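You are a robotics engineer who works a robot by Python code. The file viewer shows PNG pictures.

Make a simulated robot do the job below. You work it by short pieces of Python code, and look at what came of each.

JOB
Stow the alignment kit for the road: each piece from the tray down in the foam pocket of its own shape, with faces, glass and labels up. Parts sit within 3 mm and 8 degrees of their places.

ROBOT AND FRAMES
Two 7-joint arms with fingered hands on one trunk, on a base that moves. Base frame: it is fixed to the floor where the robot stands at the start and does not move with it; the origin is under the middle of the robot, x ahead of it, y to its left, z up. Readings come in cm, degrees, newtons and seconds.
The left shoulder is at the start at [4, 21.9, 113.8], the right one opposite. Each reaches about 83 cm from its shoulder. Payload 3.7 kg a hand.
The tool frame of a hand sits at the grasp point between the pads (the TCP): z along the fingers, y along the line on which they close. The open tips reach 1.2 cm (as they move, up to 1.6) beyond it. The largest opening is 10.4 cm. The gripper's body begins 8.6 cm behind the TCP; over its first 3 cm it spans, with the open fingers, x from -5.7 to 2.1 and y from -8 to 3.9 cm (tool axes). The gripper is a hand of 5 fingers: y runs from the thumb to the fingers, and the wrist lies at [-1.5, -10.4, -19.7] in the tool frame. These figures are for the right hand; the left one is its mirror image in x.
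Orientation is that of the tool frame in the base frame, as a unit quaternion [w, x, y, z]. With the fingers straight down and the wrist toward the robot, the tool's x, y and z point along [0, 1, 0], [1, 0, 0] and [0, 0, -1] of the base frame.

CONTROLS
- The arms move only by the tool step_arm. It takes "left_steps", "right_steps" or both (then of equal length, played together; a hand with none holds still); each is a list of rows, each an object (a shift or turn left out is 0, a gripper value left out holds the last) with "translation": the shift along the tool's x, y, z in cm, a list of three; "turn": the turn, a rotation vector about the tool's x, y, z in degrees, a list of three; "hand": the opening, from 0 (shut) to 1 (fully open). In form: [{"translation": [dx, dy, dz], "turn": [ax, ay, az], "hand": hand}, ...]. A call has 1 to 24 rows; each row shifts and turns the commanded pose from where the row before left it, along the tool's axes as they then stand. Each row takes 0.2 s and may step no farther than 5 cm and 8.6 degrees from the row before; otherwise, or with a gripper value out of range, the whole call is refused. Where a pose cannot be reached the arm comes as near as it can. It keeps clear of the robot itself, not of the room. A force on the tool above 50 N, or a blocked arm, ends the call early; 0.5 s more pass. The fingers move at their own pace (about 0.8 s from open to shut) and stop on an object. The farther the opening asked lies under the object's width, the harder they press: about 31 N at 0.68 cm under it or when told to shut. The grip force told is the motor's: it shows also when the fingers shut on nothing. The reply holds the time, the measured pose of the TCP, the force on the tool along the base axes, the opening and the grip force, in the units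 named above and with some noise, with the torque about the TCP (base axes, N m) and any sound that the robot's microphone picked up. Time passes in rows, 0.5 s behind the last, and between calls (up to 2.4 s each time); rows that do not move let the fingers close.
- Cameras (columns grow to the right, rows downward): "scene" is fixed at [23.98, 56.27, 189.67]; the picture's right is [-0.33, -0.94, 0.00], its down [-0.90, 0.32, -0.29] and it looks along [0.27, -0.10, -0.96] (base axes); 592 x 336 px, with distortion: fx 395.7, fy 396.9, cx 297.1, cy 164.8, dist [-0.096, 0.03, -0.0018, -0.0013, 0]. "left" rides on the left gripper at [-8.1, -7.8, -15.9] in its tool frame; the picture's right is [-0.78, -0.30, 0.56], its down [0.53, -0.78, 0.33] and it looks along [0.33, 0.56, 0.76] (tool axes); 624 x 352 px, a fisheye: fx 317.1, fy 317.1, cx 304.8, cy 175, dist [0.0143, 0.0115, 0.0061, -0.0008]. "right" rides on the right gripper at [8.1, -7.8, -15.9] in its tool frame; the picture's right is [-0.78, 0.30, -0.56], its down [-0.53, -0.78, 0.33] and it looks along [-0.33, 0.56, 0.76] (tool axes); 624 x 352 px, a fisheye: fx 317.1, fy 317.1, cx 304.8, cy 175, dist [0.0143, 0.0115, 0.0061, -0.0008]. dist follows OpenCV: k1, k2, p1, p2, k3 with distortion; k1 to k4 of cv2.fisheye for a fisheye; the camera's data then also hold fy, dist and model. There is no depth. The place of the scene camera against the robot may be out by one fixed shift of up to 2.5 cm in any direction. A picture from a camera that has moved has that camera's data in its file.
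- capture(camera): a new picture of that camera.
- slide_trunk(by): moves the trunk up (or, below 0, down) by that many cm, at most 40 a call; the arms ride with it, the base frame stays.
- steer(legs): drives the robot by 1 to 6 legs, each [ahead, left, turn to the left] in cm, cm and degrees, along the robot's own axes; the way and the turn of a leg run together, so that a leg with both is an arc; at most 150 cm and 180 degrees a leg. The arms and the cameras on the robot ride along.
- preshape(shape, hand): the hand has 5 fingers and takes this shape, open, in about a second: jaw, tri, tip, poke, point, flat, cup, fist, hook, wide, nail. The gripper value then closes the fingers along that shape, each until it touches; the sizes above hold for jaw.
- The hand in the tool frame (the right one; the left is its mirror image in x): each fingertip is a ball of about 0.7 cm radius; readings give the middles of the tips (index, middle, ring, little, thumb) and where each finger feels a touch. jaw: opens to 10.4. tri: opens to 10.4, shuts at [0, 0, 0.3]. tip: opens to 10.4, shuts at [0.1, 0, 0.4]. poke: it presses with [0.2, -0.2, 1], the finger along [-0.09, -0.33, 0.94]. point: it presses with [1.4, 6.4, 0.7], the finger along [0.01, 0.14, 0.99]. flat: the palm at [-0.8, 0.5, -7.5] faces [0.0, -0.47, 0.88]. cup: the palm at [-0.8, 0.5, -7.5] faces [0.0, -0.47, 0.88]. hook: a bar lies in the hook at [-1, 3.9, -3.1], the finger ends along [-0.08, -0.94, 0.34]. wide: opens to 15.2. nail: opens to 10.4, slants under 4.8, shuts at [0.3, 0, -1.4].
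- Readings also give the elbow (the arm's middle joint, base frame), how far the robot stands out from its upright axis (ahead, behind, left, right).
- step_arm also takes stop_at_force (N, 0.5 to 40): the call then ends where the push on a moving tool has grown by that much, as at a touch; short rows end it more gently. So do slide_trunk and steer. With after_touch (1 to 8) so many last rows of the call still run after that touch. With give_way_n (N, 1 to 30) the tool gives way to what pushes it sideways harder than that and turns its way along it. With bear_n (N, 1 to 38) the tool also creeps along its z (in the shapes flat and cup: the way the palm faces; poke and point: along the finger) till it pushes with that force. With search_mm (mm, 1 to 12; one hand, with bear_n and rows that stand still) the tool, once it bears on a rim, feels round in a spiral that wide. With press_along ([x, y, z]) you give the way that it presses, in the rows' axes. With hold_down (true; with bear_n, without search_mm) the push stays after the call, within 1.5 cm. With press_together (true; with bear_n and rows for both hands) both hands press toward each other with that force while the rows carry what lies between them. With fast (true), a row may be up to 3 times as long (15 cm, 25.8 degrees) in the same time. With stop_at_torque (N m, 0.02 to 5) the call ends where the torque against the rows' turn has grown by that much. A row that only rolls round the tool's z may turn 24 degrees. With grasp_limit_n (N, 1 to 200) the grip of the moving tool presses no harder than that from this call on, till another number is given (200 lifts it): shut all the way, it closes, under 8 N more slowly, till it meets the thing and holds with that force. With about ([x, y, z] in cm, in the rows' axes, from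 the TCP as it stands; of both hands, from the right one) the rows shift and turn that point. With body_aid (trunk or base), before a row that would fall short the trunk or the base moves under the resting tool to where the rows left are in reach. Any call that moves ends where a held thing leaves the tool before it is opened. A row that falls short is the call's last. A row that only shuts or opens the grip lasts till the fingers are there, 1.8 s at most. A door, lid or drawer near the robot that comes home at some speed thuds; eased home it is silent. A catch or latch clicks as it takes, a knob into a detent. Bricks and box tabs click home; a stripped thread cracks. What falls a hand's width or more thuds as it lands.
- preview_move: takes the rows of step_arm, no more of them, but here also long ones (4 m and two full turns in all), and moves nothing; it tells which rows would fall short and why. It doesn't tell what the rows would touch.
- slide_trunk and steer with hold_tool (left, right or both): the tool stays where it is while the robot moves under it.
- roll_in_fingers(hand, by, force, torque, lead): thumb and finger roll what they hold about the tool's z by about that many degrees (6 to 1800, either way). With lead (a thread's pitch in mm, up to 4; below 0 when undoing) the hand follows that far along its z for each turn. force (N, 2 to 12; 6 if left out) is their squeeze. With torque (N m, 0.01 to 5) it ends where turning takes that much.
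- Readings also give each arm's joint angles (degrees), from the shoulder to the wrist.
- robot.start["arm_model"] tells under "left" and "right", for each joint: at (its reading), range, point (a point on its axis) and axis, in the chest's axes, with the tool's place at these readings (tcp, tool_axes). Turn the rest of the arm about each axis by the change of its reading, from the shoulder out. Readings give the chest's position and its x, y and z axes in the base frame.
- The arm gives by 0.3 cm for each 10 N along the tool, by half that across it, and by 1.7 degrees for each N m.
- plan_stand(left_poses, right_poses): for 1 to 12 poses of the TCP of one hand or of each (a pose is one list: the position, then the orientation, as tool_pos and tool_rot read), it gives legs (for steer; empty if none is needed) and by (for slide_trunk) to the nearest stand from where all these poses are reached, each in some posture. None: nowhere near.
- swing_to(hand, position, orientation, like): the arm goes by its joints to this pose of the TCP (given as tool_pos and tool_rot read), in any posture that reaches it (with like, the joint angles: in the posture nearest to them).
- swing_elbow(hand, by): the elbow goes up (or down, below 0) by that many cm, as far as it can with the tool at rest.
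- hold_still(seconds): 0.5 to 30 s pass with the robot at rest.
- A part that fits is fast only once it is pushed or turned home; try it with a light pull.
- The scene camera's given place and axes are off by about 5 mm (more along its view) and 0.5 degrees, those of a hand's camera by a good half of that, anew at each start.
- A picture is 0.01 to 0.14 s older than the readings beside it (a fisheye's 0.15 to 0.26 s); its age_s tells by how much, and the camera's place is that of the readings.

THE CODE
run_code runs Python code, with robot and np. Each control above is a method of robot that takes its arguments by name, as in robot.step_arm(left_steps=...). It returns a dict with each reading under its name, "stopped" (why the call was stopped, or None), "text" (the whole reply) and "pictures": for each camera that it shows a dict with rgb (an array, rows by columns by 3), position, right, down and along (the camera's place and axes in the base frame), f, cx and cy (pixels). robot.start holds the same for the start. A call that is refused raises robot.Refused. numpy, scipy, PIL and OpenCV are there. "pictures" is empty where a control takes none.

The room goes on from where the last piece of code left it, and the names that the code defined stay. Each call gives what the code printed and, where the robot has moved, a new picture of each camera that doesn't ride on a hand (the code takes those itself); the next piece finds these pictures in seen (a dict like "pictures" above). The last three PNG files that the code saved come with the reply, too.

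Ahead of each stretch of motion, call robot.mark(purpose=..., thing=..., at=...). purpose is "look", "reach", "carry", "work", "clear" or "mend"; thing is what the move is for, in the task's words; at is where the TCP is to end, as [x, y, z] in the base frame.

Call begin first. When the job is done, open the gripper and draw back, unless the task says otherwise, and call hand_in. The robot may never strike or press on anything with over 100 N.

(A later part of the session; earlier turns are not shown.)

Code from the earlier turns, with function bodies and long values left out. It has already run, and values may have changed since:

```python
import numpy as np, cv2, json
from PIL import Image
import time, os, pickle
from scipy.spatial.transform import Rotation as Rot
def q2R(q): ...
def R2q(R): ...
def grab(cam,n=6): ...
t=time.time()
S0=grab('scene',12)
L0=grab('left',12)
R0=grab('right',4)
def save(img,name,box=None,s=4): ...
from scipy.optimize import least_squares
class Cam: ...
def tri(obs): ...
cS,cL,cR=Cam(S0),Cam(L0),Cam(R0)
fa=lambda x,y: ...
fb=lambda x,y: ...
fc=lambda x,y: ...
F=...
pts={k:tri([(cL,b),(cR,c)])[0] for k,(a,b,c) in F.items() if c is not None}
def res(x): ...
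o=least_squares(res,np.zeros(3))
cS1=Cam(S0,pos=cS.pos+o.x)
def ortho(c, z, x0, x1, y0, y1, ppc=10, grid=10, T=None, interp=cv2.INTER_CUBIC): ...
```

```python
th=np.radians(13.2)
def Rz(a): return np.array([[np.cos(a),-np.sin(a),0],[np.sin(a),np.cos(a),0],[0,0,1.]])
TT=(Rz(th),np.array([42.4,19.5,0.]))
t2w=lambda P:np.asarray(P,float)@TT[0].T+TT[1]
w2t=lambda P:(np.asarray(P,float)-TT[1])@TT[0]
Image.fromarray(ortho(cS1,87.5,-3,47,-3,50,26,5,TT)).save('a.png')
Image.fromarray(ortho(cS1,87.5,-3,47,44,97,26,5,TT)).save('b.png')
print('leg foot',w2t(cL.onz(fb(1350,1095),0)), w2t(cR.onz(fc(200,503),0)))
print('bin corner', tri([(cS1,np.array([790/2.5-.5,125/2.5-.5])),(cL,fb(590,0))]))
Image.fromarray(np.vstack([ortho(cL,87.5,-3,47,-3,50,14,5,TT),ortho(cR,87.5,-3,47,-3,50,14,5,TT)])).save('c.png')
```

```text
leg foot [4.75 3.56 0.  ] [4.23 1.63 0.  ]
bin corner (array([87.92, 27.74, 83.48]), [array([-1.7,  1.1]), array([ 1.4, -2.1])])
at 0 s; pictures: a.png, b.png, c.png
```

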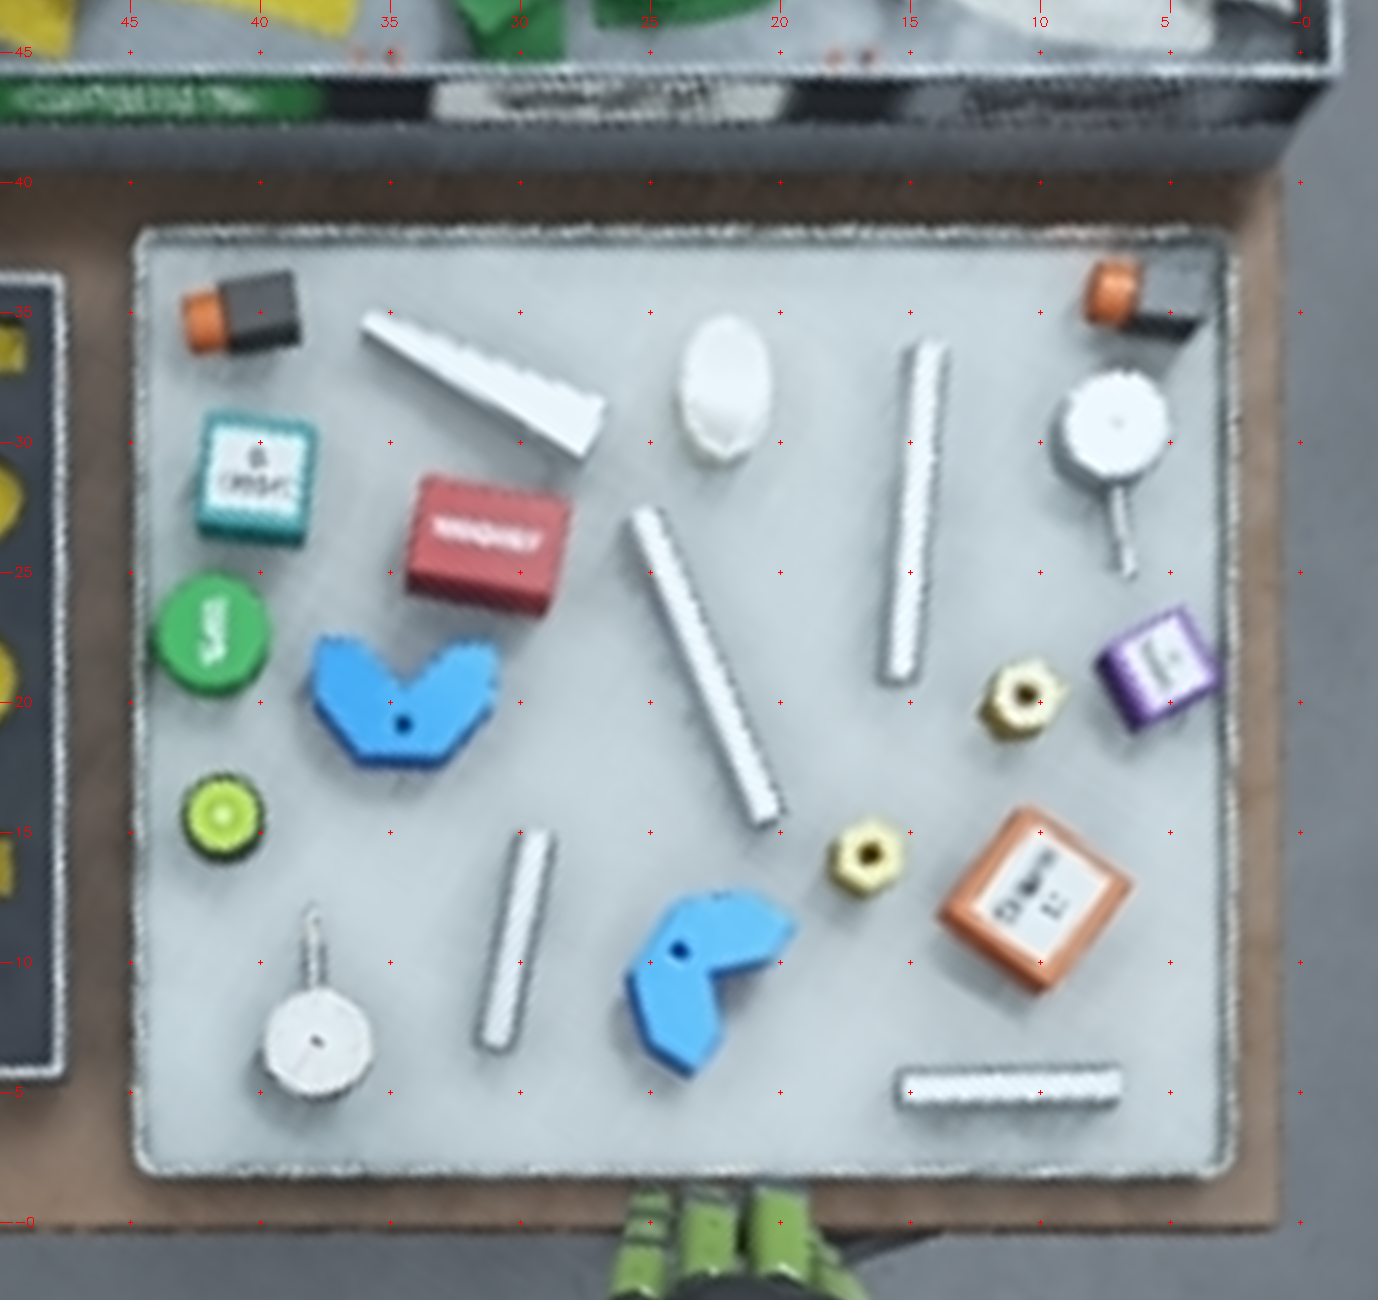

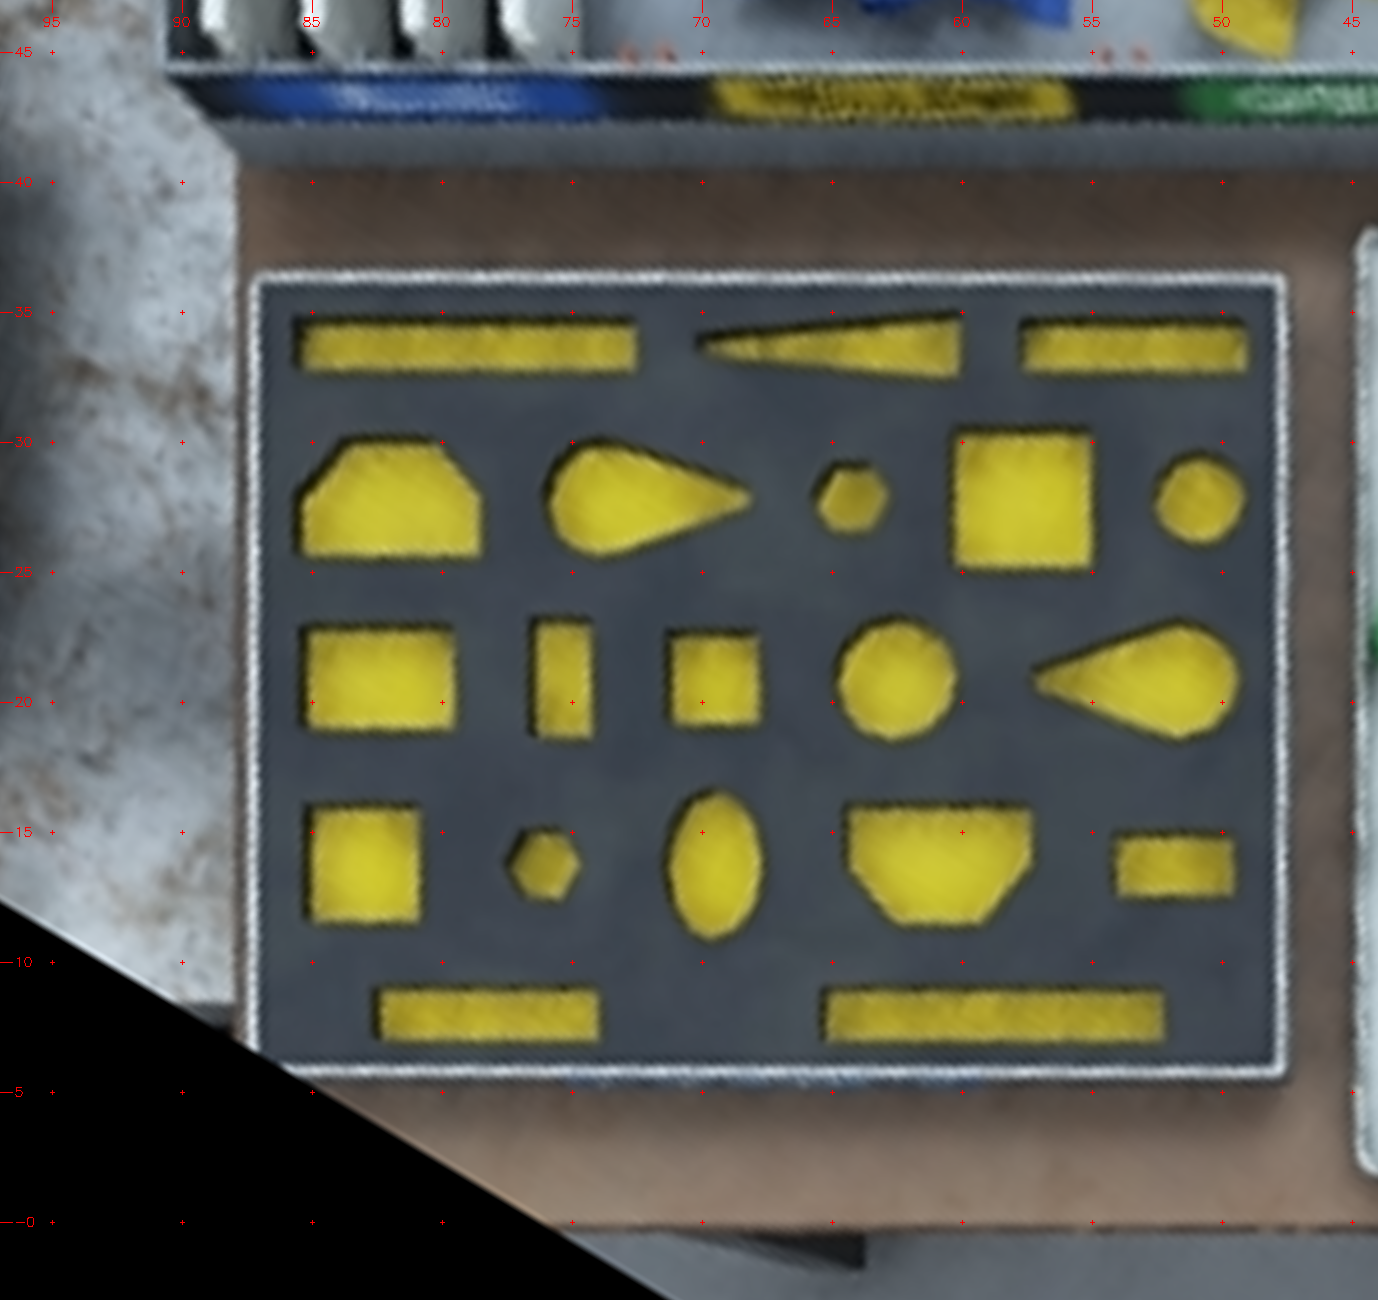

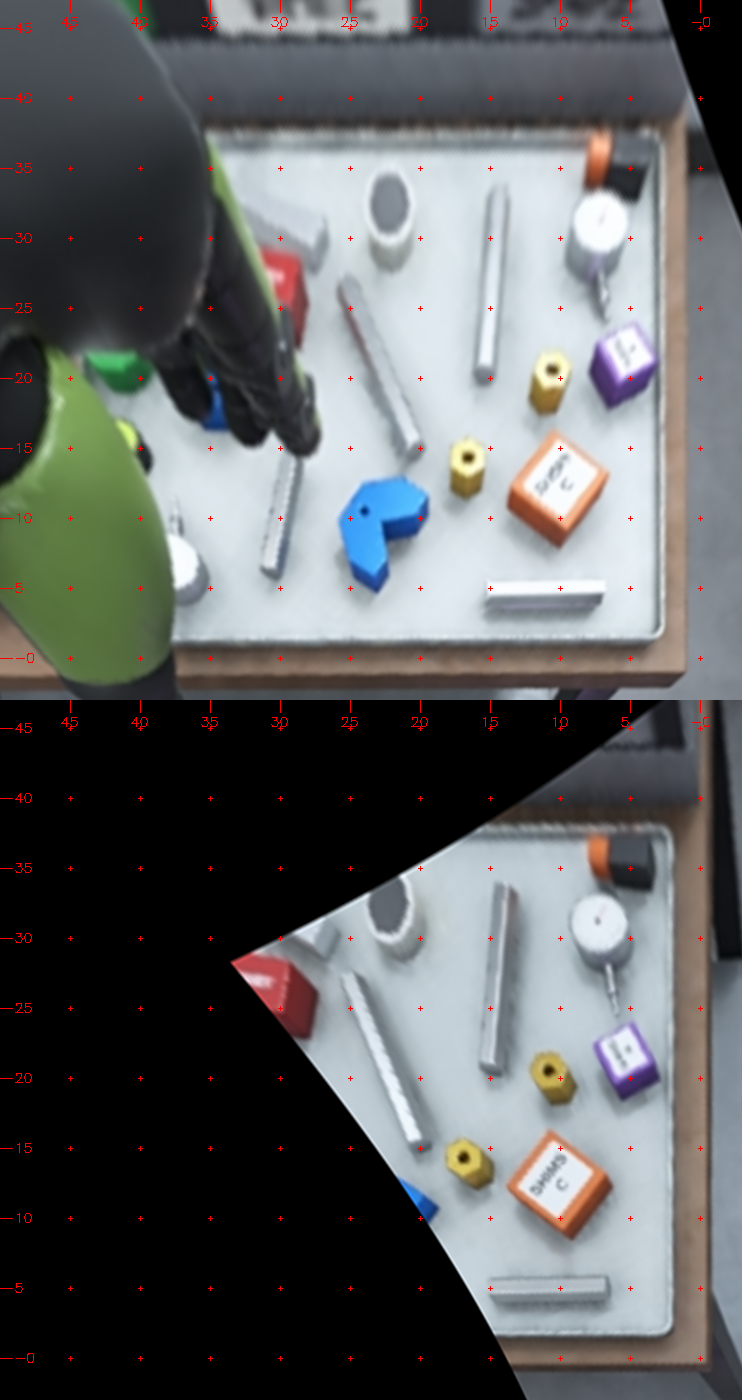

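```python
AM=robot.start['arm_model']
def rotax(a,t):
    K=np.array([[0,-a[2],a[1]],[a[2],0,-a[0]],[-a[1],a[0],0]]); return np.eye(3)+np.sin(t)*K+(1-np.cos(t))*K@K
ARM={}
for h in('left','right'):
    m=AM[h]; ax=np.array(m['axis']); ax/=np.linalg.norm(ax,axis=1,keepdims=True)
    Rt=np.array(m['tool_axes']).T; u,_,vt=np.linalg.svd(Rt)
    ARM[h]=dict(at=np.array(m['at']),rng=np.array(m['range']),pt=np.array(m['point']),ax=ax,tcp=np.array(m['tcp']),R=u@vt)
def fk(h,q,full=False):
    m=ARM[h]; R=np.eye(3); t=np.zeros(3); P=[];A=[]
    for i in range(7):
        P.append(R@m['pt'][i]+t); A.append(R@m['ax'][i])
        Ri=rotax(m['ax'][i],np.radians(q[i]-m['at'][i])); ti=m['pt'][i]-Ri@m['pt'][i]
        t=R@ti+t; R=R@Ri
    p=R@m['tcp']+t; Rt=R@m['R']
    return (p,Rt,np.array(P),np.array(A)) if full else (p,Rt)
for h in ARM:
    p,R,P,A=fk(h,ARM[h]['at'],True); print(h,np.linalg.norm(P[3]-P[1]),np.linalg.norm(P[5]-P[3]),np.linalg.norm(P[5]-P[1]), (P[5]-p)@R, A[6]@R)
    q=np.array([0,0,0,0,0,0,0.]); p,R,P,A=fk(h,q,True); print(p,R,P,A)
```

```text
left 31.789397603603632 29.35237128410582 29.882712393623176 [  1.5  -10.45 -19.72] [-0.  -0.6 -0.8]
[  0.45  20.36 -82.95] [[ 0.   0.8 -0.6]
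 [ 1.   0.   0. ]
 [ 0.  -0.6 -0.8]] [[  3.91  14.83   0.09]
 [  3.91  21.68   0.11]
 [  3.92  21.7   -9.41]
 [  5.93  21.74 -31.62]
 [  3.94  21.76 -41.  ]
 [  3.97  21.81 -60.9 ]
 [  3.97  21.82 -66.41]] [[ 0. -1. -0.]
 [ 1.  0.  0.]
 [-0. -0.  1.]
 [ 0. -1. -0.]
 [-0. -0.  1.]
 [ 0. -1. -0.]
 [-0. -0.  1.]]
right 31.78213806527182 29.350359452654068 43.43853013166997 [ -1.5  -10.45 -19.72] [0.  0.6 0.8]
[  0.45 -20.49 -83.03] [[-0.   0.8 -0.6]
 [ 1.   0.   0. ]
 [ 0.  -0.6 -0.8]] [[  3.91 -15.3    0.03]
 [  3.91 -22.15   0.01]
 [  3.91 -22.13  -9.5 ]
 [  5.93 -22.09 -31.7 ]
 [  3.94 -22.07 -41.08]
 [  3.95 -22.03 -60.99]
 [  3.96 -22.02 -66.49]] [[ 0. -1. -0.]
 [-1.  0. -0.]
 [ 0.  0. -1.]
 [-0. -1. -0.]
 [ 0.  0. -1.]
 [ 0. -1. -0.]
 [ 0.  0. -1.]]
at 0 s; pictures: none, as the robot has not moved
```

```python
for h in ARM:
    p,R,P,A=fk(h,np.zeros(7),True); m=ARM[h]; m['S']=P[1]; m['R0']=R; m['wt']=(P[5]-p)@R; m['sg']=1 if h=='left' else -1
E0=np.array([2.01,0,-31.72]); W0=np.array([-1.97,0,-29.29])
Ry=lambda a:np.array([[np.cos(a),0,np.sin(a)],[0,1,0],[-np.sin(a),0,np.cos(a)]])
_q4=np.radians(np.linspace(8,144,400)); _d=np.array([np.linalg.norm(E0+Ry(-a)@W0) for a in _q4])
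wrap=lambda a:(a+180)%360-180
def ik_all(h,p,R,n=72):
    # p,R in chest frame -> joint sets over the elbow's swivel, with elbow places
    m=ARM[h]; W=p+R@m['wt']; v=W-m['S']; d=np.linalg.norm(v)
    if d>_d[0] or d<_d[-1]: return np.zeros((0,7)),np.zeros((0,3)),d
    q4=np.interp(-d,-_d,_q4); w=E0+Ry(-q4)@W0; a=w/np.linalg.norm(w); b=v/d
    ax=np.cross(a,b); Ra=Rot.from_rotvec(ax/np.linalg.norm(ax)*np.arccos(np.clip(a@b,-1,1)))
    Rs=Rot.from_rotvec(np.linspace(0,2*np.pi,n,endpoint=False)[:,None]*b)*Ra
    e=Rs.as_euler('YXZ',degrees=True); sg=m['sg']
    Rw=(Rs*Rot.from_matrix(Ry(-q4))).inv()*Rot.from_matrix(R@m['R0'].T); f=Rw.as_euler('ZYZ',degrees=True)
    El=Rs.apply(E0)+m['S']; out=[];els=[]
    for e_ in (e,np.c_[e[:,0]+180,180-e[:,1],e[:,2]+180]):
        for f_ in (f,np.c_[f[:,0]+180,-f[:,1],f[:,2]+180]):
            q=wrap(np.c_[-e_[:,0],sg*e_[:,1],sg*e_[:,2],np.full(n,np.degrees(q4)),sg*f_[:,0],-f_[:,1],sg*f_[:,2]]); out.append(q); els.append(El)
    q=np.vstack(out); El=np.vstack(els); ok=np.all((q>m['rng'][:,0])&(q<m['rng'][:,1]),1)
    return q[ok],El[ok],d
def margin(h,q): r=ARM[h]['rng']; return np.minimum(q-r[:,0],r[:,1]-q).min(-1)
for h in ARM:
    q,El,d=ik_all(h,ARM[h]['tcp'],ARM[h]['R']); i=np.argmin(np.abs(q-ARM[h]['at']).sum(1)); print(q[i],ARM[h]['at'],len(q))
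def Rdown(psi):
    a=np.radians(psi); return np.array([[-np.sin(a),np.cos(a),0],[np.cos(a),np.sin(a),0],[0,0,-1.]]).T
def feas(h,P,psi,stand,zc=113.6,mm=8):
    p=np.array(P,float)-[stand[0],stand[1],zc]; q,El,d=ik_all(h,p,Rdown(psi),36)
    if len(q)==0 or d>59.5: return False
    sg=ARM[h]['sg']; ok=(margin(h,q)>mm)&(El[:,2]+zc>101)&((sg*El[:,1]>14)|(El[:,0]>22))&(q[:,4]*q[:,5]<0 if 0 else True)
    return ok.any()
import warnings; warnings.filterwarnings('ignore')
def show(h,P,stand,zc): return ''.join('#' if feas(h,P,psi,stand,zc) else '.' for psi in range(180,-180,-10))
for zc in (113.6,122):
  print(zc,'psi from +180 down to -170')
  for h,Ps in (('right',[(35,5),(5,11),(21,23),(7,38),(34,53),(14,52),(21,70),(14,76)]),('left',[(21,23),(11,30),(35,40),(7,38),(28,51),(34,80),(21,70),(8,79)])):
    for P in Ps: print(h,P,show(h,[*P,87],(-30,42),zc))
```

```text
[ -19.46   72.37   71.09  129.12   90.85 -106.4    23.11] [ -26.38   72.91   76.39  129.16   91.63 -104.06   23.1 ] 67
[116.88  12.49 -73.54  97.02 -98.38 105.13 -97.88] [116.12  12.17 -72.77  97.04 -99.09 105.82 -97.96] 38
113.6 psi from +180 down to -170
right (35, 5) ..............#############.........
right (5, 11) #################........###########
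right (21, 23) ####################################
right (7, 38) ####################################
right (34, 53) ..............#####.................
right (14, 52) ..#####################.............
right (21, 70) ....................................
right (14, 76) ....................................
left (21, 23) ...................##########.......
left (11, 30) ...............####################.
left (35, 40) ...............##########...........
left (7, 38) ####################################
left (28, 51) .........####################.......
left (34, 80) .........##############.............
left (21, 70) ####################################
left (8, 79) ####################################
122 psi from +180 down to -170
right (35, 5) ...............###########..........
right (5, 11) ####################.###############
right (21, 23) ..##################################
right (7, 38) ####################################
right (34, 53) ....................................
right (14, 52) ...####################.............
right (21, 70) ....................................
right (14, 76) ....................................
left (21, 23) ...................#########........
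left (11, 30) ...............####################.
left (35, 40) ................########............
left (7, 38) ####################################
left (28, 51) .........####################.......
left (34, 80) ..........############..............
left (21, 70) .################################...
left (8, 79) ####################################
at 0 s; pictures: none, as the robot has not moved
```

```python
parts=dict(plugA=(35.7,5.9,88),plugB=(34.9,40.7,97.5),wedge=(31.9,30.2,65),mirror=(32.2,22.1,-2),rodLA=(27.35,14.8,-5.8),rodLB=(21.4,22.85,22.2),rodSB=(10.85,30.15,-10.8),rodSA=(5.2,11.1,90),
 dialA=(30.7,7.1,-174.5),dialB=(6.9,37.8,2),purple=(21.5,5.2,30),orange=(12.5,10,-37.5),teal=(28.85,40.1,-6),magnet=(26.2,31.2,81),tape=(22.7,41.8,0),level=(15.65,41.45,0),
 nutA=(20.35,10.5,0),nutB=(14.2,16.5,0),brB=(19.3,34.4,-1.5),brA=(10.2,23.6,-124.5))
pock=dict(long1=(33.75,79.1,90),wedge=(33.7,63.7,90),short1=(33.7,53.4,90),br1=(28.7,82,180),dial1=(27.9,73.8,-90),hex1=(27.85,64.25,0),orange=(27.8,57.6,0),level=(27.8,50.85,0),magnet=(20.95,82.4,90),
 plug1=(20.9,75.3,0),purple=(20.9,69.5,0),tape=(20.9,62.5,0),dial2=(20.8,51.6,90),teal=(13.8,83,0),hex2=(13.75,76.1,0),mirror=(13.75,69.5,0),br2=(13,60.85,0),plug2=(13.7,51.8,90),short2=(8,78.3,90),long2=(8,58.8,90))
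from functools import lru_cache
@lru_cache(None)
def fe(h,dx,dy,psi,zc):
    p=np.array([dx,dy,87-zc],float); q,El,d=ik_all(h,p,Rdown(psi),24)
    if len(q)==0 or d>58.5: return False
    sg=ARM[h]['sg']; br=(q[:,4]*sg>-30)&(q[:,5]*sg<0)
    ok=(margin(h,q)>15)&(El[:,2]+zc>102)&((sg*El[:,1]>16)|(El[:,0]>24))&br
    return bool(ok.any())
def opts(k):
    if k.startswith('rod'): return [90,-90],[0,180]
    if k=='wedge': return [90,-90],[0]
    if k.startswith('plug') or k in('mirror','magnet'): return [90,-90],[0,180]
    if k.startswith('dial'): return [60,90,120,-60,-90,-120],[0]
    if k.startswith('br'): return [0,180],[0]
    if k in('purple','orange','teal'): return [0,90,180,-90],[0,90,180,-90]
    return list(range(0,360,60)),list(range(0,360,60))
pairs=[('plugA','plug2'),('plugB','plug1'),('wedge','wedge'),('mirror','mirror'),('rodLA','long2'),('rodLB','long1'),('rodLB','long2'),('rodLA','long1'),('rodSA','short1'),('rodSB','short2'),('dialA','dial1'),('dialA','dial2'),('dialB','dial1'),('dialB','dial2'),
('purple','purple'),('orange','orange'),('teal','teal'),('magnet','magnet'),('tape','tape'),('level','level'),('nutA','hex1'),('nutB','hex2'),('brB','br1'),('brB','br2'),('brA','br1'),('brA','br2')]
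ys=list(range(6,80,3)); print('stand y',ys)
t=time.time()
for k,pk in pairs:
    line=''
    for h in('left','right'):
        s=''
        for y in ys:
            G,Sy=opts(k); a=parts[k]; b=pock[pk]; ok=False
            for g in G:
                p1=wrap(a[2]+g)
                if abs(p1)>125 or not fe(h,round(a[0]+26),round(a[1]-y),5*round(p1/5),112): continue
                for sy in Sy:
                    p2=wrap(b[2]+g+sy)
                    if abs(p2)<=125 and fe(h,round(b[0]+26),round(b[1]-y),5*round(p2/5),112): ok=True;break
                if ok:break
            s+='#' if ok else '.'
        line+=' '+h[0]+' '+s
    print('%-7s %-7s'%(k,pk),line)
print(time.time()-t)
```

```text
stand y [6, 9, 12, 15, 18, 21, 24, 27, 30, 33, 36, 39, 42, 45, 48, 51, 54, 57, 60, 63, 66, 69, 72, 75, 78]
plugA   plug2    l ####..................... r ...........###...........
plugB   plug1    l ###############.......... r .................######..
wedge   wedge    l .#############........... r ................#########
mirror  mirror   l ########................. r ...............##########
rodLA   long2    l ####..................... r ..............####.......
rodLB   long1    l ......########........... r .....................####
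rodLB   long2    l ####..................... r ..............####.......
rodLA   long1    l ......###................ r .....................####
rodSA   short1   l ....#.................... r .................#.######
rodSB   short2   l ##########............... r ....................####.
dialA   dial1    l .######.................. r .................######..
dialA   dial2    l #........................ r .............##..........
dialB   dial1    l .......####.............. r .................########
dialB   dial2    l ###################...... r ............######.##...#
purple  purple   l ########................. r ...............##########
orange  orange   l .########................ r .............############
teal    teal     l #################........ r ....................#####
magnet  magnet   l ...###########........... r .....................####
tape    tape     l ####################..... r ............#############
level   level    l ####################..... r ...........##############
nutA    hex1     l ##########............... r ...............##########
nutB    hex2     l ############............. r ................#########
brB     br1      l ......................... r .........................
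brB     br2      l #######.................. r ..............######.....
brA     br1      l ......................... r .....................####
brA     br2      l #######.................. r ...............##........
2.509657621383667
at 0 s; pictures: none, as the robot has not moved
```

```python
@lru_cache(None)
def mg(h,dx,dy,psi,zc):
    p=np.array([dx,dy,87-zc],float); q,El,d=ik_all(h,p,Rdown(psi),24)
    if len(q)==0: return -10
    sg=ARM[h]['sg']; br=(q[:,4]*sg>-60)&(q[:,5]*sg<0)
    ok=(El[:,2]+zc>102)&((sg*El[:,1]>18)|(El[:,0]>24))&br&(El[:,2]<14)
    if not ok.any(): return -10
    return float(min(margin(h,q[ok]).max(),(q[0,3]-22)*1.5))
def mgs(h,P,psi,st):
    x,y,hd,zc=st; v=Rz(np.radians(-hd))@np.array([P[0]-x,P[1]-y,0]); return mg(h,2*round(v[0]/2),2*round(v[1]/2),6*round(wrap(psi-hd)/6),zc)
def best(h,k,pk,st):
    G,Sy=opts(k); a=parts[k]; b=pock[pk]; B=(-20,0,0)
    for g in G:
        p1=wrap(a[2]+g); m1=mgs(h,a,p1,st)
        if m1<=B[0]: continue
        for sy in Sy:
            p2=wrap(b[2]+g+sy); m=min(m1,mgs(h,b,p2,st))
            if m>B[0]: B=(m,p1,p2)
    return B
single=[(k,k) for k in('wedge','mirror','purple','orange','teal','magnet','tape','level')]
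dbl=[('plugA','plugB','plug1','plug2'),('rodLA','rodLB','long1','long2'),('rodSA','rodSB','short1','short2'),('dialA','dialB','dial1','dial2'),('nutA','nutB','hex1','hex2'),('brA','brB','br1','br2')]
def evalst(h,st):
    out={(k,p):best(h,k,p,st) for k,p in single}
    for a,b,p,q in dbl:
        o1={(a,p):best(h,a,p,st),(b,q):best(h,b,q,st)}; o2={(a,q):best(h,a,q,st),(b,p):best(h,b,p,st)}
        sc=lambda o:sum(min(v[0],20) for v in o.values())
        out.update(o1 if sc(o1)>=sc(o2) else o2)
    return out
t=time.time(); resu=[]
for hd in(0,-13,-26,-40):
  for x in(-27,-32):
    for y in(14,19,24,29,34):
      for zc in(114,121):
        o=evalst('left',(x,y,hd,zc)); m=np.array([v[0] for v in o.values()]); resu.append((np.minimum(m,25).sum(),m.min(),(x,y,hd,zc)))
resu.sort(reverse=True); print(time.time()-t)
for r in resu[:12]: print(r)
for k,v in evalst('left',resu[0][2]).items(): print(k,np.round(v))
```

```text
10.06491732597351
(np.float64(488.14561150848925), np.float64(20.407563346200135), (-32, 24, -26, 121))
(np.float64(481.7897761512013), np.float64(15.427353026578317), (-32, 29, -40, 121))
(np.float64(479.880637215457), np.float64(18.301579020511895), (-32, 24, -40, 121))
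(np.float64(474.8996960715971), np.float64(9.148781048753847), (-32, 34, -40, 121))
(np.float64(473.8105380066277), np.float64(8.786401384700582), (-27, 29, -26, 121))
(np.float64(473.01263921897856), np.float64(14.760318836321176), (-27, 24, -26, 121))
(np.float64(471.59557155309443), np.float64(12.436230035893999), (-27, 24, -13, 121))
(np.float64(469.62617069452114), np.float64(10.199495408589314), (-32, 29, -26, 121))
(np.float64(462.96797685653456), np.float64(15.000671719493042), (-27, 19, -26, 121))
(np.float64(462.17963524972043), np.float64(10.105033368507065), (-27, 24, -13, 114))
(np.float64(460.97789955113785), np.float64(9.439121957358452), (-32, 29, -26, 114))
(np.float64(460.3625364374259), np.float64(15.36806342981265), (-32, 24, -26, 114))
('wedge', 'wedge') [ 50. -25.   0.]
('mirror', 'mirror') [ 33. -92.  90.]
('purple', 'purple') [ 39. -60.   0.]
('orange', 'orange') [  46. -128.    0.]
('teal', 'teal') [ 42. -96.  90.]
('magnet', 'magnet') [37. -9.  0.]
('tape', 'tape') [ 38. -60.   0.]
('level', 'level') [  43. -120.  -60.]
('plugA', 'plug1') [37. -2. 90.]
('plugB', 'plug2') [  22.    8. -180.]
('rodLA', 'long1') [ 26. -96.   0.]
('rodLB', 'long2') [  20.  -68. -180.]
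('rodSA', 'short1') [  33. -180.    0.]
('rodSB', 'short2') [  27. -101.    0.]
('dialA', 'dial1') [ 49. -54.  30.]
('dialB', 'dial2') [  26. -118.  -30.]
('nutA', 'hex1') [  48. -120.    0.]
('nutB', 'hex2') [  35. -120.   60.]
('brA', 'br2') [  21. -124.    0.]
('brB', 'br1') [ 25. 178.   0.]
at 0 s; pictures: none, as the robot has not moved
```

```python
def rel_row(p0,R0,p1,R1):
    return {'translation':[float(v) for v in R0.T@(p1-p0)],'turn':[float(v) for v in Rot.from_matrix(R0.T@R1).as_rotvec(degrees=True)]}
cur=robot.start
p0=np.array(cur['left_tool_pos']); R0_=q2R(cur['left_tool_rot'])
def prev_seq(seq,st=(-31,24,-26,121.6)):
    x,y,hd,zc=st; rows=[]; p,R=p0,R0_; ps=0
    for (a,b,z,psi) in seq:
        v=Rz(np.radians(-hd))@np.array([a-x,b-y,0]); v[2]=z-zc+113.6; ps1=psi-hd
        n=int(abs(ps1-ps)//100)+1; pa=p.copy()
        for i in range(1,n+1):
            p1=pa+(v-pa)*i/n; R1=Rdown(ps+(ps1-ps)*i/n); rows.append(rel_row(p,R,p1,R1)); p,R=p1,R1
        ps=ps1
    r=robot.preview_move(left_steps=rows); return r
r=prev_seq([(12.5,10,95,-37),(12.5,10,87,-37),(27.8,57.6,95,0),(27.8,57.6,87,0)]); print(r)
for seq in ([(27.3,14.8,95,-96),(27.3,14.8,87,-96),(33.7,79,95,0),(33.7,79,87,0)],
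            [(5.2,11,95,0),(5.2,11,87,0),(33.7,53,95,0),(33.7,53,87,0)],
            [(35.7,5.9,95,-2),(35.7,5.9,87,-2),(13.7,52,95,0),(13.7,52,87,0)],
            [(21.4,23,95,-68),(21.4,23,87,-68),(8,59,95,0),(8,59,87,0)],
            [(10.2,23.6,95,55),(10.2,23.6,87,55),(28.7,82,95,0),(28.7,82,87,0)],
            [(10.2,23.6,95,-124),(10.2,23.6,87,-124),(13,61,95,0),(13,61,87,0)],
            [(19.3,34.4,95,-181),(19.3,34.4,87,-181),(28.7,82,95,0),(28.7,82,87,0)],
            [(32.2,22,95,-92),(32.2,22,87,-92),(13.7,69.5,95,-90),(13.7,69.5,87,-90)],
            [(32.2,22,95,-92),(32.2,22,87,-92),(13.7,69.5,95,90),(13.7,69.5,87,90)],
            [(35,40.7,95,8),(35,40.7,87,8),(20.9,75.3,95,90),(20.9,75.3,87,90)]):
    print(seq[0],seq[-1],prev_seq(seq)['text'])
```

```text
{'stopped': None, 'text': 'left hand would fall short: row 1, 2, 3 (row 1: joint 1, 2 at its end (1 is at the shoulder); short by 4.2 cm and 1.0 degrees; another posture of the arm reaches the last pose; with body_aid the robot looks for a place from which the rows are in reach)\nleft fingertips at the last pose, as now bent (base frame): [[43.6, 57.9, 78.7], [42.9, 59.4, 78.6], [42.2, 61.0, 79.0], [41.3, 62.2, 80.9], [32.8, 53.3, 78.8]]', 'left hand would fall short': 'row 1, 2, 3 (row 1: joint 1, 2 at its end (1 is at the shoulder); short by 4.2 cm and 1.0 degrees; another posture of the arm reaches the last pose; with body_aid the robot looks for a place from which the rows are in reach)', 'left fingertips at the last pose, as now bent (base frame)': [[43.6, 57.9, 78.7], [42.9, 59.4, 78.6], [42.2, 61.0, 79.0], [41.3, 62.2, 80.9], [32.8, 53.3, 78.8]], 'pictures': {}}
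(27.3, 14.8, 95, -96) (33.7, 79, 87, 0) left hand would fall short: row 1, 2, 3 (row 1: joint 1, 2, 5 at its end (1 is at the shoulder); short by 2.1 cm and 3.0 degrees; another posture of the arm reaches the last pose; with body_aid the robot looks for a place from which the rows are in reach)
left fingertips at the last pose, as now bent (base frame): [[39.5, 79.7, 78.8], [38.8, 81.3, 78.7], [38.2, 82.8, 79.1], [37.2, 84.1, 81.0], [28.7, 75.1, 78.9]]
(5.2, 11, 95, 0) (33.7, 53, 87, 0) left hand would fall short: row 1, 2, 3 (row 1: joint 4 at its end (1 is at the shoulder); short by 35.0 cm and 20.0 degrees; another posture of the arm reaches the last pose; with body_aid the robot looks for a place from which the rows are in reach)
left fingertips at the last pose, as now bent (base frame): [[50.9, 56.3, 78.7], [50.2, 57.9, 78.6], [49.6, 59.5, 79.0], [48.6, 60.7, 80.9], [40.1, 51.7, 78.8]]
(35.7, 5.9, 95, -2) (13.7, 52, 87, 0) left hand would fall short: row 1, 2, 3 (row 1: joint 1, 2 at its end (1 is at the shoulder); short by 13.2 cm and 6.0 degrees; another posture of the arm reaches the last pose; with body_aid the robot looks for a place from which the rows are in reach)
left fingertips at the last pose, as now bent (base frame): [[33.3, 46.7, 78.7], [32.7, 48.2, 78.6], [32.0, 49.8, 79.0], [31.1, 51.0, 80.9], [22.6, 42.1, 78.8]]
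(21.4, 23, 95, -68) (8, 59, 87, 0) every row is in reach
left fingertips at the last pose, as now bent (base frame): [[25.1, 50.4, 78.7], [24.5, 52.0, 78.6], [23.8, 53.6, 79.0], [22.9, 54.8, 80.9], [14.4, 45.9, 78.8]]
(10.2, 23.6, 95, 55) (28.7, 82, 87, 0) left hand would fall short: row 1, 2, 3 (row 1: joint 4 at its end (1 is at the shoulder); short by 26.0 cm and 62.0 degrees; another posture of the arm reaches the last pose; with body_aid the robot looks for a place from which the rows are in reach)
left fingertips at the last pose, as now bent (base frame): [[33.7, 80.2, 78.8], [33.0, 81.8, 78.7], [32.4, 83.3, 79.1], [31.4, 84.6, 81.0], [22.9, 75.6, 78.9]]
(10.2, 23.6, 95, -124) (13, 61, 87, 0) every row is in reach
left fingertips at the last pose, as now bent (base frame): [[28.8, 54.4, 78.7], [28.1, 56.0, 78.6], [27.5, 57.6, 79.0], [26.5, 58.8, 80.9], [18.0, 49.8, 78.8]]
(19.3, 34.4, 95, -181) (28.7, 82, 87, 0) every row is in reach
left fingertips at the last pose, as now bent (base frame): [[33.6, 80.2, 78.8], [33.0, 81.8, 78.7], [32.3, 83.3, 79.1], [31.4, 84.6, 81.0], [22.9, 75.6, 78.9]]
(32.2, 22, 95, -92) (13.7, 69.5, 87, -90) left hand would fall short: row 1, 2, 3 (row 1: joint 1, 5 at its end (1 is at the shoulder); short by 2.3 cm and 4.0 degrees; another posture of the arm reaches the last pose; with body_aid the robot looks for a place from which the rows are in reach)
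left fingertips at the last pose, as now bent (base frame): [[22.2, 54.9, 78.7], [23.8, 55.6, 78.6], [25.3, 56.2, 79.0], [26.5, 57.1, 80.9], [17.6, 65.7, 78.8]]
(32.2, 22, 95, -92) (13.7, 69.5, 87, 90) left hand would fall short: row 1, 2, 3, 4, 5 (row 1: joint 1, 5 at its end (1 is at the shoulder); short by 2.3 cm and 4.0 degrees; another posture of the arm reaches the last pose; with body_aid the robot looks for a place from which the rows are in reach)
left fingertips at the last pose, as now bent (base frame): [[18.2, 65.9, 78.7], [16.6, 65.2, 78.6], [15.0, 64.5, 79.0], [13.8, 63.6, 80.9], [22.8, 55.1, 78.8]]
(35, 40.7, 95, 8) (20.9, 75.3, 87, 90) every row is in reach
left fingertips at the last pose, as now bent (base frame): [[22.1, 74.2, 78.8], [20.5, 73.6, 78.6], [19.0, 72.9, 79.0], [17.8, 72.0, 80.9], [26.7, 63.5, 78.8]]
at 0 s; pictures: scene
```

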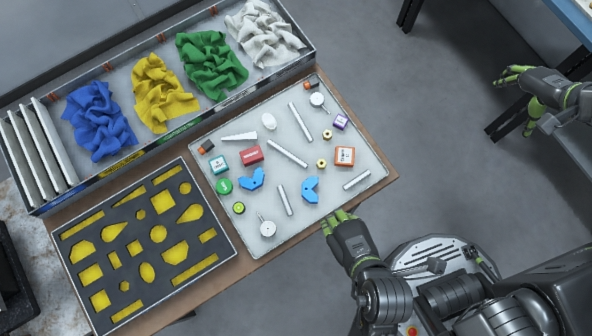

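```python
LOG=[]; VIEWS={}
def upd(r):
    global cur
    cur=r; LOG.append({k:v for k,v in r.items() if k!='pictures'}); return r
def pose(h='left'): return np.array(cur[h+'_tool_pos']),q2R(cur[h+'_tool_rot'])
def view(name,cam='left',n=4):
    p=grab(cam,n); p['cam']=cam; p['rd']=LOG[-1] if LOG else None; VIEWS[name]=p; return p
LOG.append({k:v for k,v in robot.start.items() if k not in('pictures','arm_model')})
for nm,p,c in(('S0',S0,'scene'),('L0',L0,'left'),('R0',R0,'right')): p['cam']=c; p['rd']=LOG[0]; VIEWS[nm]=p
robot.mark(purpose='reach',thing='alignment kit pieces in the tray',at=[44.2,70.5,117])
r=upd(robot.steer(legs=[[2.6,36.3,-13]])); print(r['text'])
view('L1');view('R1','right');view('S1','scene')
r=upd(robot.slide_trunk(by=7.5)); print(r['text'])
view('L2');view('R2','right');view('S2','scene')
save(np.vstack([VIEWS['L1']['img'],VIEWS['R1']['img']]),'a.png',None,2)
save(np.vstack([VIEWS['L2']['img'],VIEWS['R2']['img']]),'b.png',None,2)
```

```text
t: 3.1
left_tool_pos: [44.38, 70.67, 108.88]
left_tool_rot: [0.0, 0.783, 0.622, -0.001]
left_wrist_force: [0.4, 0.4, 0.4]
left_moment: [-0.01, 0.01, 0.02]
left_finger_gap: 10.37
left_gripper_force: 0.1
left_shape: jaw
left_fingertips: [[-0.62, 5.79, 0.26], [1.13, 5.93, 0.4], [2.82, 5.93, -0.05], [4.3, 5.68, -1.84], [0.07, -6.0, 0.14]]
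left_joint angles: [-26.4, 72.9, 76.3, 129.1, 91.7, -104.0, 23.1]
left_elbow: [19.68, 87.0, 107.12]
right_tool_pos: [48.93, 29.16, 117.94]
right_tool_rot: [0.001, 0.783, 0.622, -0.001]
right_wrist_force: [0.7, 0.5, -0.6]
right_moment: [0.0, -0.03, 0.02]
right_finger_gap: 10.35
right_gripper_force: 0.0
right_shape: jaw
right_fingertips: [[0.52, 5.77, 0.28], [-1.08, 5.97, 0.43], [-2.86, 5.89, 0.02], [-4.32, 5.72, -1.91], [-0.04, -5.89, 0.27]]
right_joint angles: [116.2, 12.1, -72.8, 97.0, -99.0, 105.9, -98.0]
right_elbow: [32.06, 2.86, 128.27]
trunk travel left (down, up): [-37.5, 9.6]
robot x, y, heading: [6.6, 36.25, -12.9]
stands out: [50.1, 36.0, 59.5, 32.5]
chest position: [6.87, 36.21, 113.68]
chest axes: [[0.9745, -0.2245, -0.0009], [0.2245, 0.9745, -0.0027], [0.0014, 0.0025, 1.0]]
t: 4.6
left_tool_pos: [44.26, 70.62, 116.37]
left_tool_rot: [0.0, 0.783, 0.622, -0.001]
left_wrist_force: [-0.9, -0.1, -0.6]
left_moment: [-0.01, -0.01, -0.03]
left_finger_gap: 10.37
left_gripper_force: 0.0
left_shape: jaw
left_fingertips: [[-0.62, 5.79, 0.26], [1.13, 5.93, 0.4], [2.82, 5.93, -0.05], [4.3, 5.68, -1.84], [0.07, -6.0, 0.14]]
left_joint angles: [-26.4, 72.7, 76.3, 129.2, 91.6, -104.0, 22.9]
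left_elbow: [19.37, 87.16, 114.35]
right_tool_pos: [48.87, 29.13, 125.51]
right_tool_rot: [0.0, 0.783, 0.622, -0.001]
right_wrist_force: [0.1, 0.6, -0.2]
right_moment: [-0.02, 0.02, 0.0]
right_finger_gap: 10.35
right_gripper_force: 0.1
right_shape: jaw
right_fingertips: [[0.52, 5.77, 0.28], [-1.08, 5.97, 0.43], [-2.86, 5.89, 0.02], [-4.32, 5.72, -1.91], [-0.04, -5.89, 0.27]]
right_joint angles: [116.1, 12.1, -72.8, 97.1, -99.1, 105.9, -97.9]
right_elbow: [32.0, 2.75, 135.62]
trunk travel left (down, up): [-45.0, 2.1]
robot x, y, heading: [6.6, 36.25, -12.9]
stands out: [50.2, 30.7, 59.4, 32.6]
chest position: [6.91, 36.21, 121.26]
chest axes: [[0.9745, -0.2246, -0.0014], [0.2246, 0.9745, -0.0019], [0.0018, 0.0016, 1.0]]
at 5 s; pictures: scene, a.png, b.png
```

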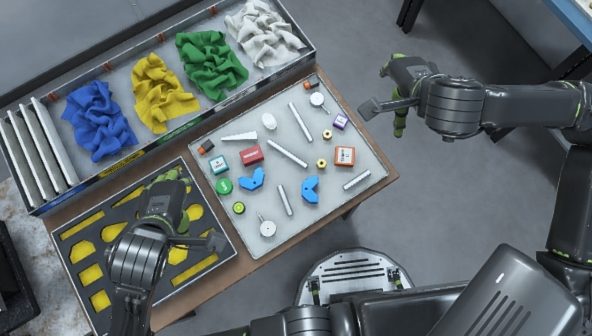

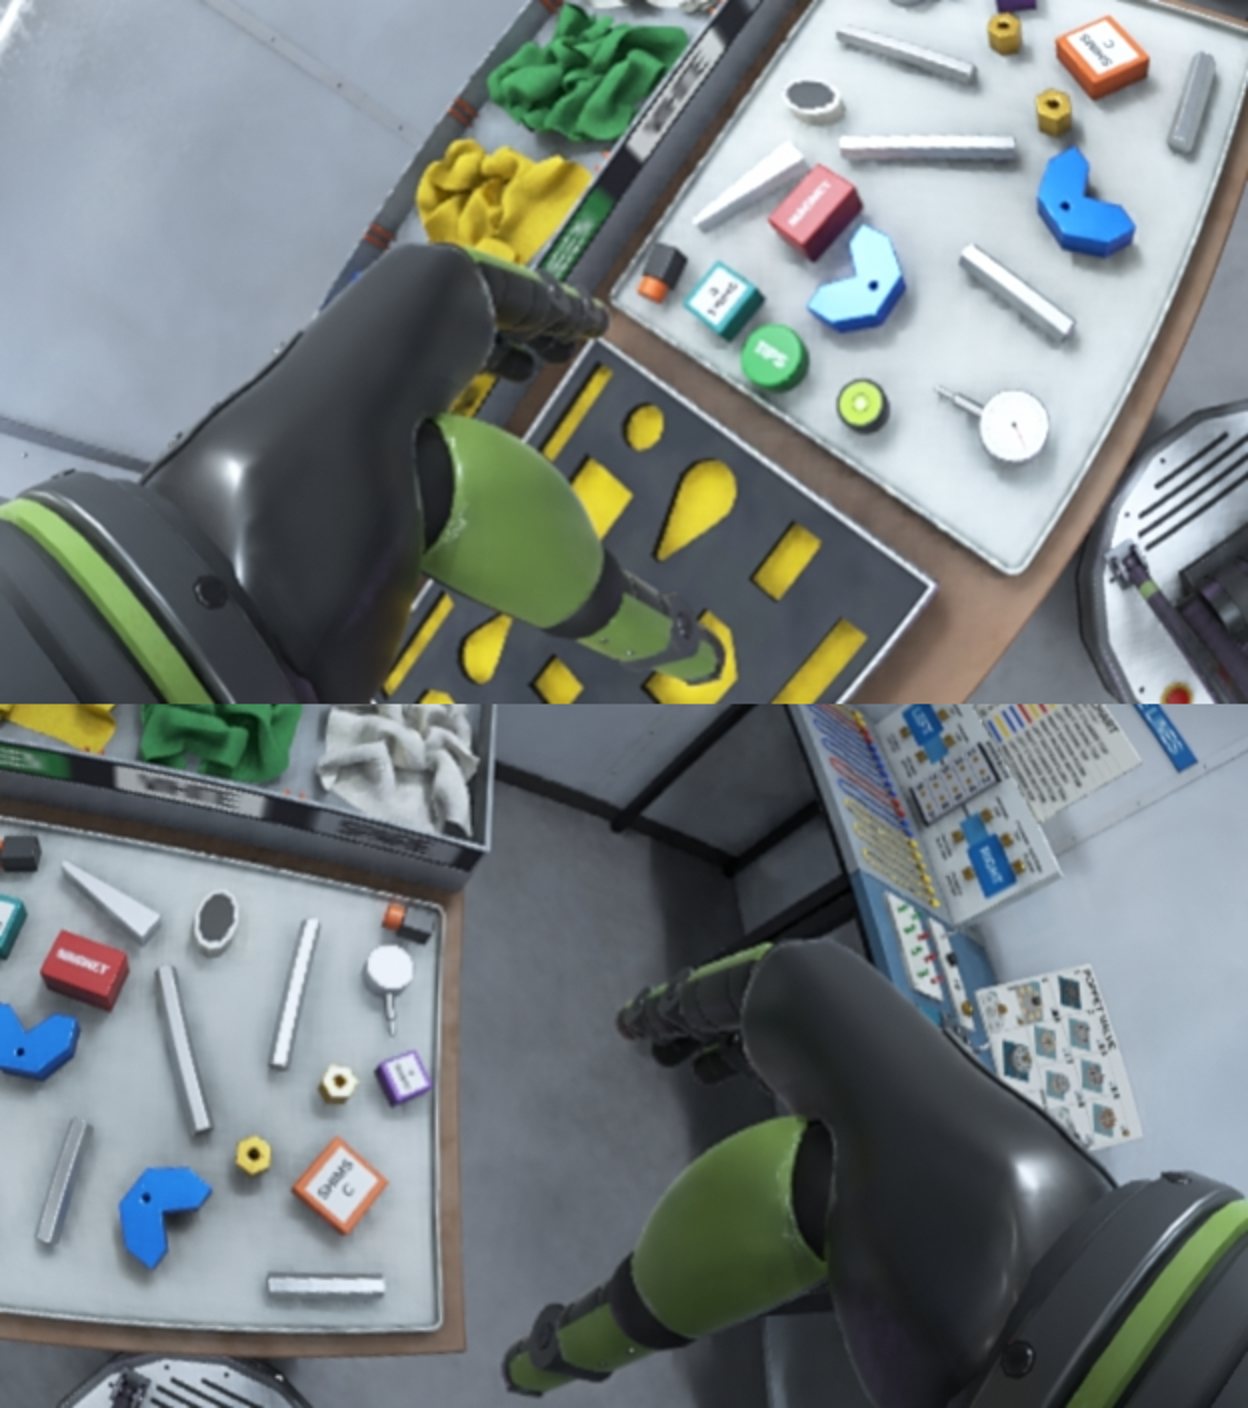

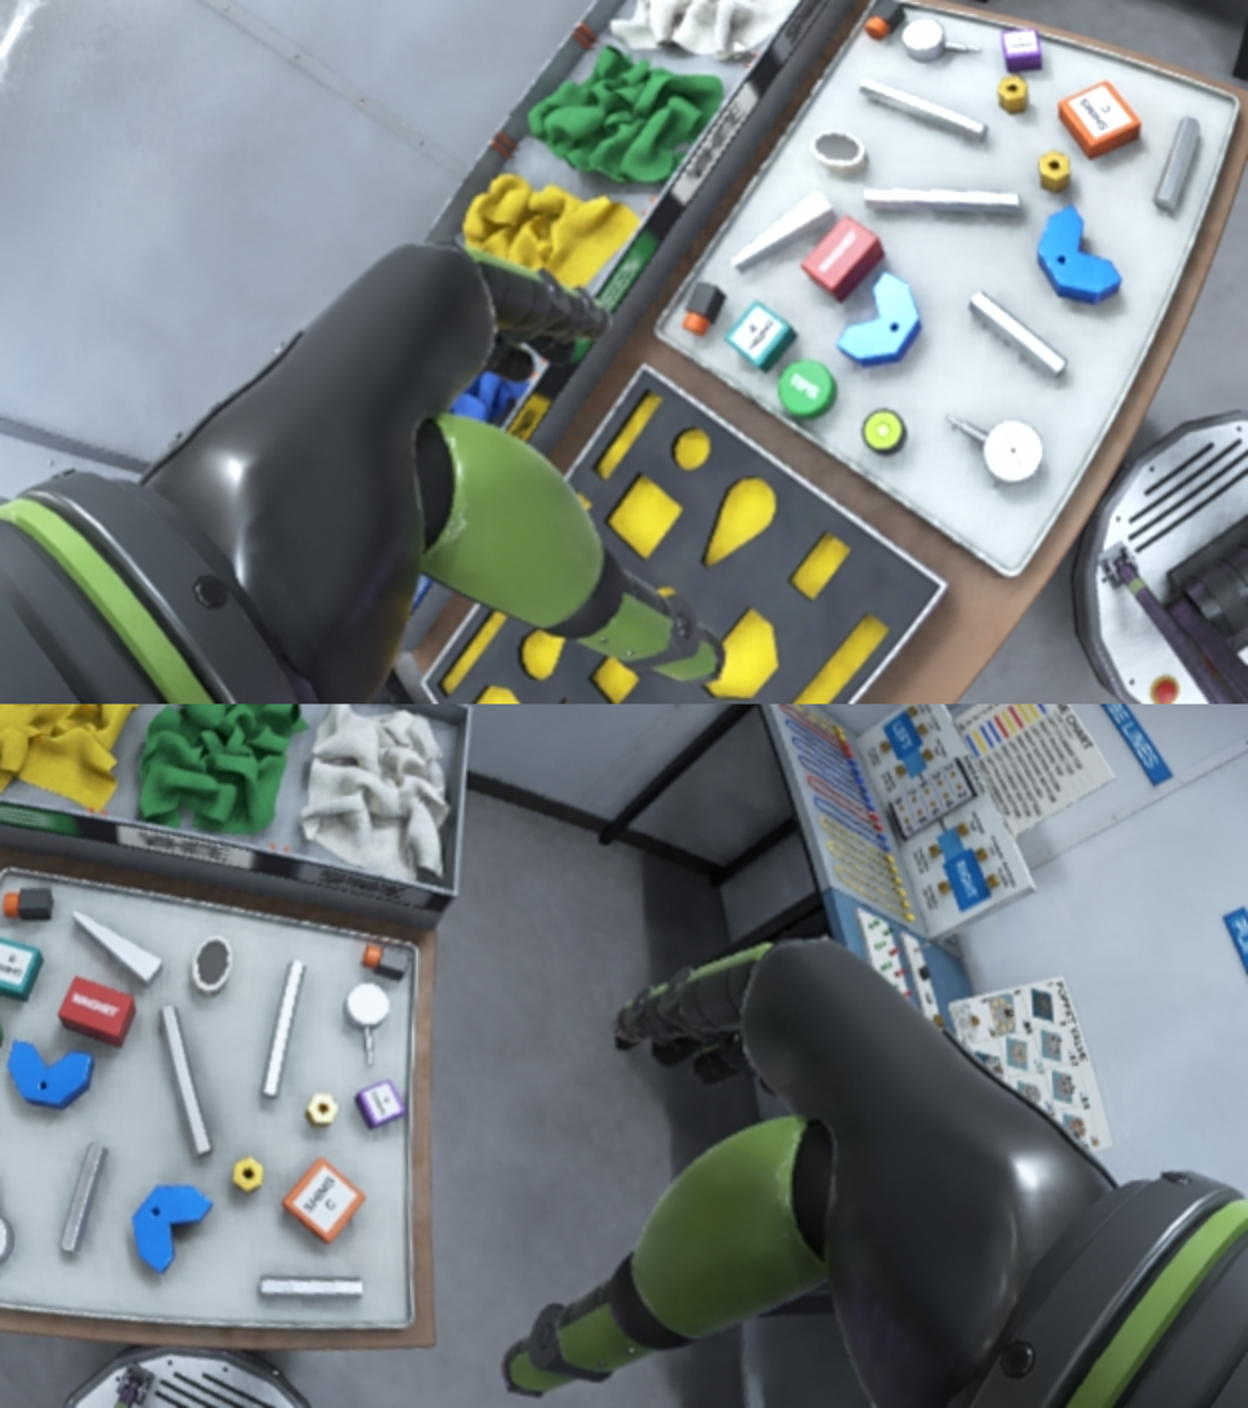

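```python
# all geometry from here on is in the table frame
def baseCam(p):
    c=Cam(p); return w2t(c.pos), TT[0].T@c.R
CAL={'left':np.zeros(6),'right':np.zeros(6),'scene':np.zeros(6)}
CAL['scene'][:3]=baseCam(S0)[1].T@(TT[0].T@np.array([1.02,-1.02,-.59]))
VADJ={}
def mk(name,cal=None,adj=None):
    p=VIEWS[name]
    if 'base' not in p: p['base']=baseCam(p)
    pos,R=p['base']; k=(cal if cal is not None else CAL[p['cam']])
    pos=pos+R@k[:3]; R=R@Rot.from_rotvec(np.radians(k[3:])).as_matrix()
    a=adj if adj is not None else VADJ.get(name)
    if a is not None: pos=pos+a[:3]; R=Rot.from_rotvec(np.radians(a[3:])).as_matrix()@R
    return Cam(p,pos,R)
def patch(c,P,half=2.5,ppc=30):
    return ortho(c,P[2],P[0]-half,P[0]+half,P[1]-half,P[1]+half,ppc,0)
names=['S0','L0','L1','L2','R0','R1','R2']
PT={'nutA':(20.3,10.5,87.7),'nutB':(14.2,16.5,87.7),'brA':(10.4,23.8,87.3),'brB':(19.2,34.5,87.3),'dialB':(6.9,37.8,87.5),'dialA':(30.7,7.1,87.7),'level':(15.65,41.45,87.3),'mirror':(32.2,22.1,87.5),'tape':(22.7,41.8,87.5)}
rows=[np.hstack([patch(mk(n),P,3,25) for n in names]) for k,P in PT.items()]
Image.fromarray(np.vstack(rows)).save('a.png')
```

```text
at 5 s; pictures: a.png
```

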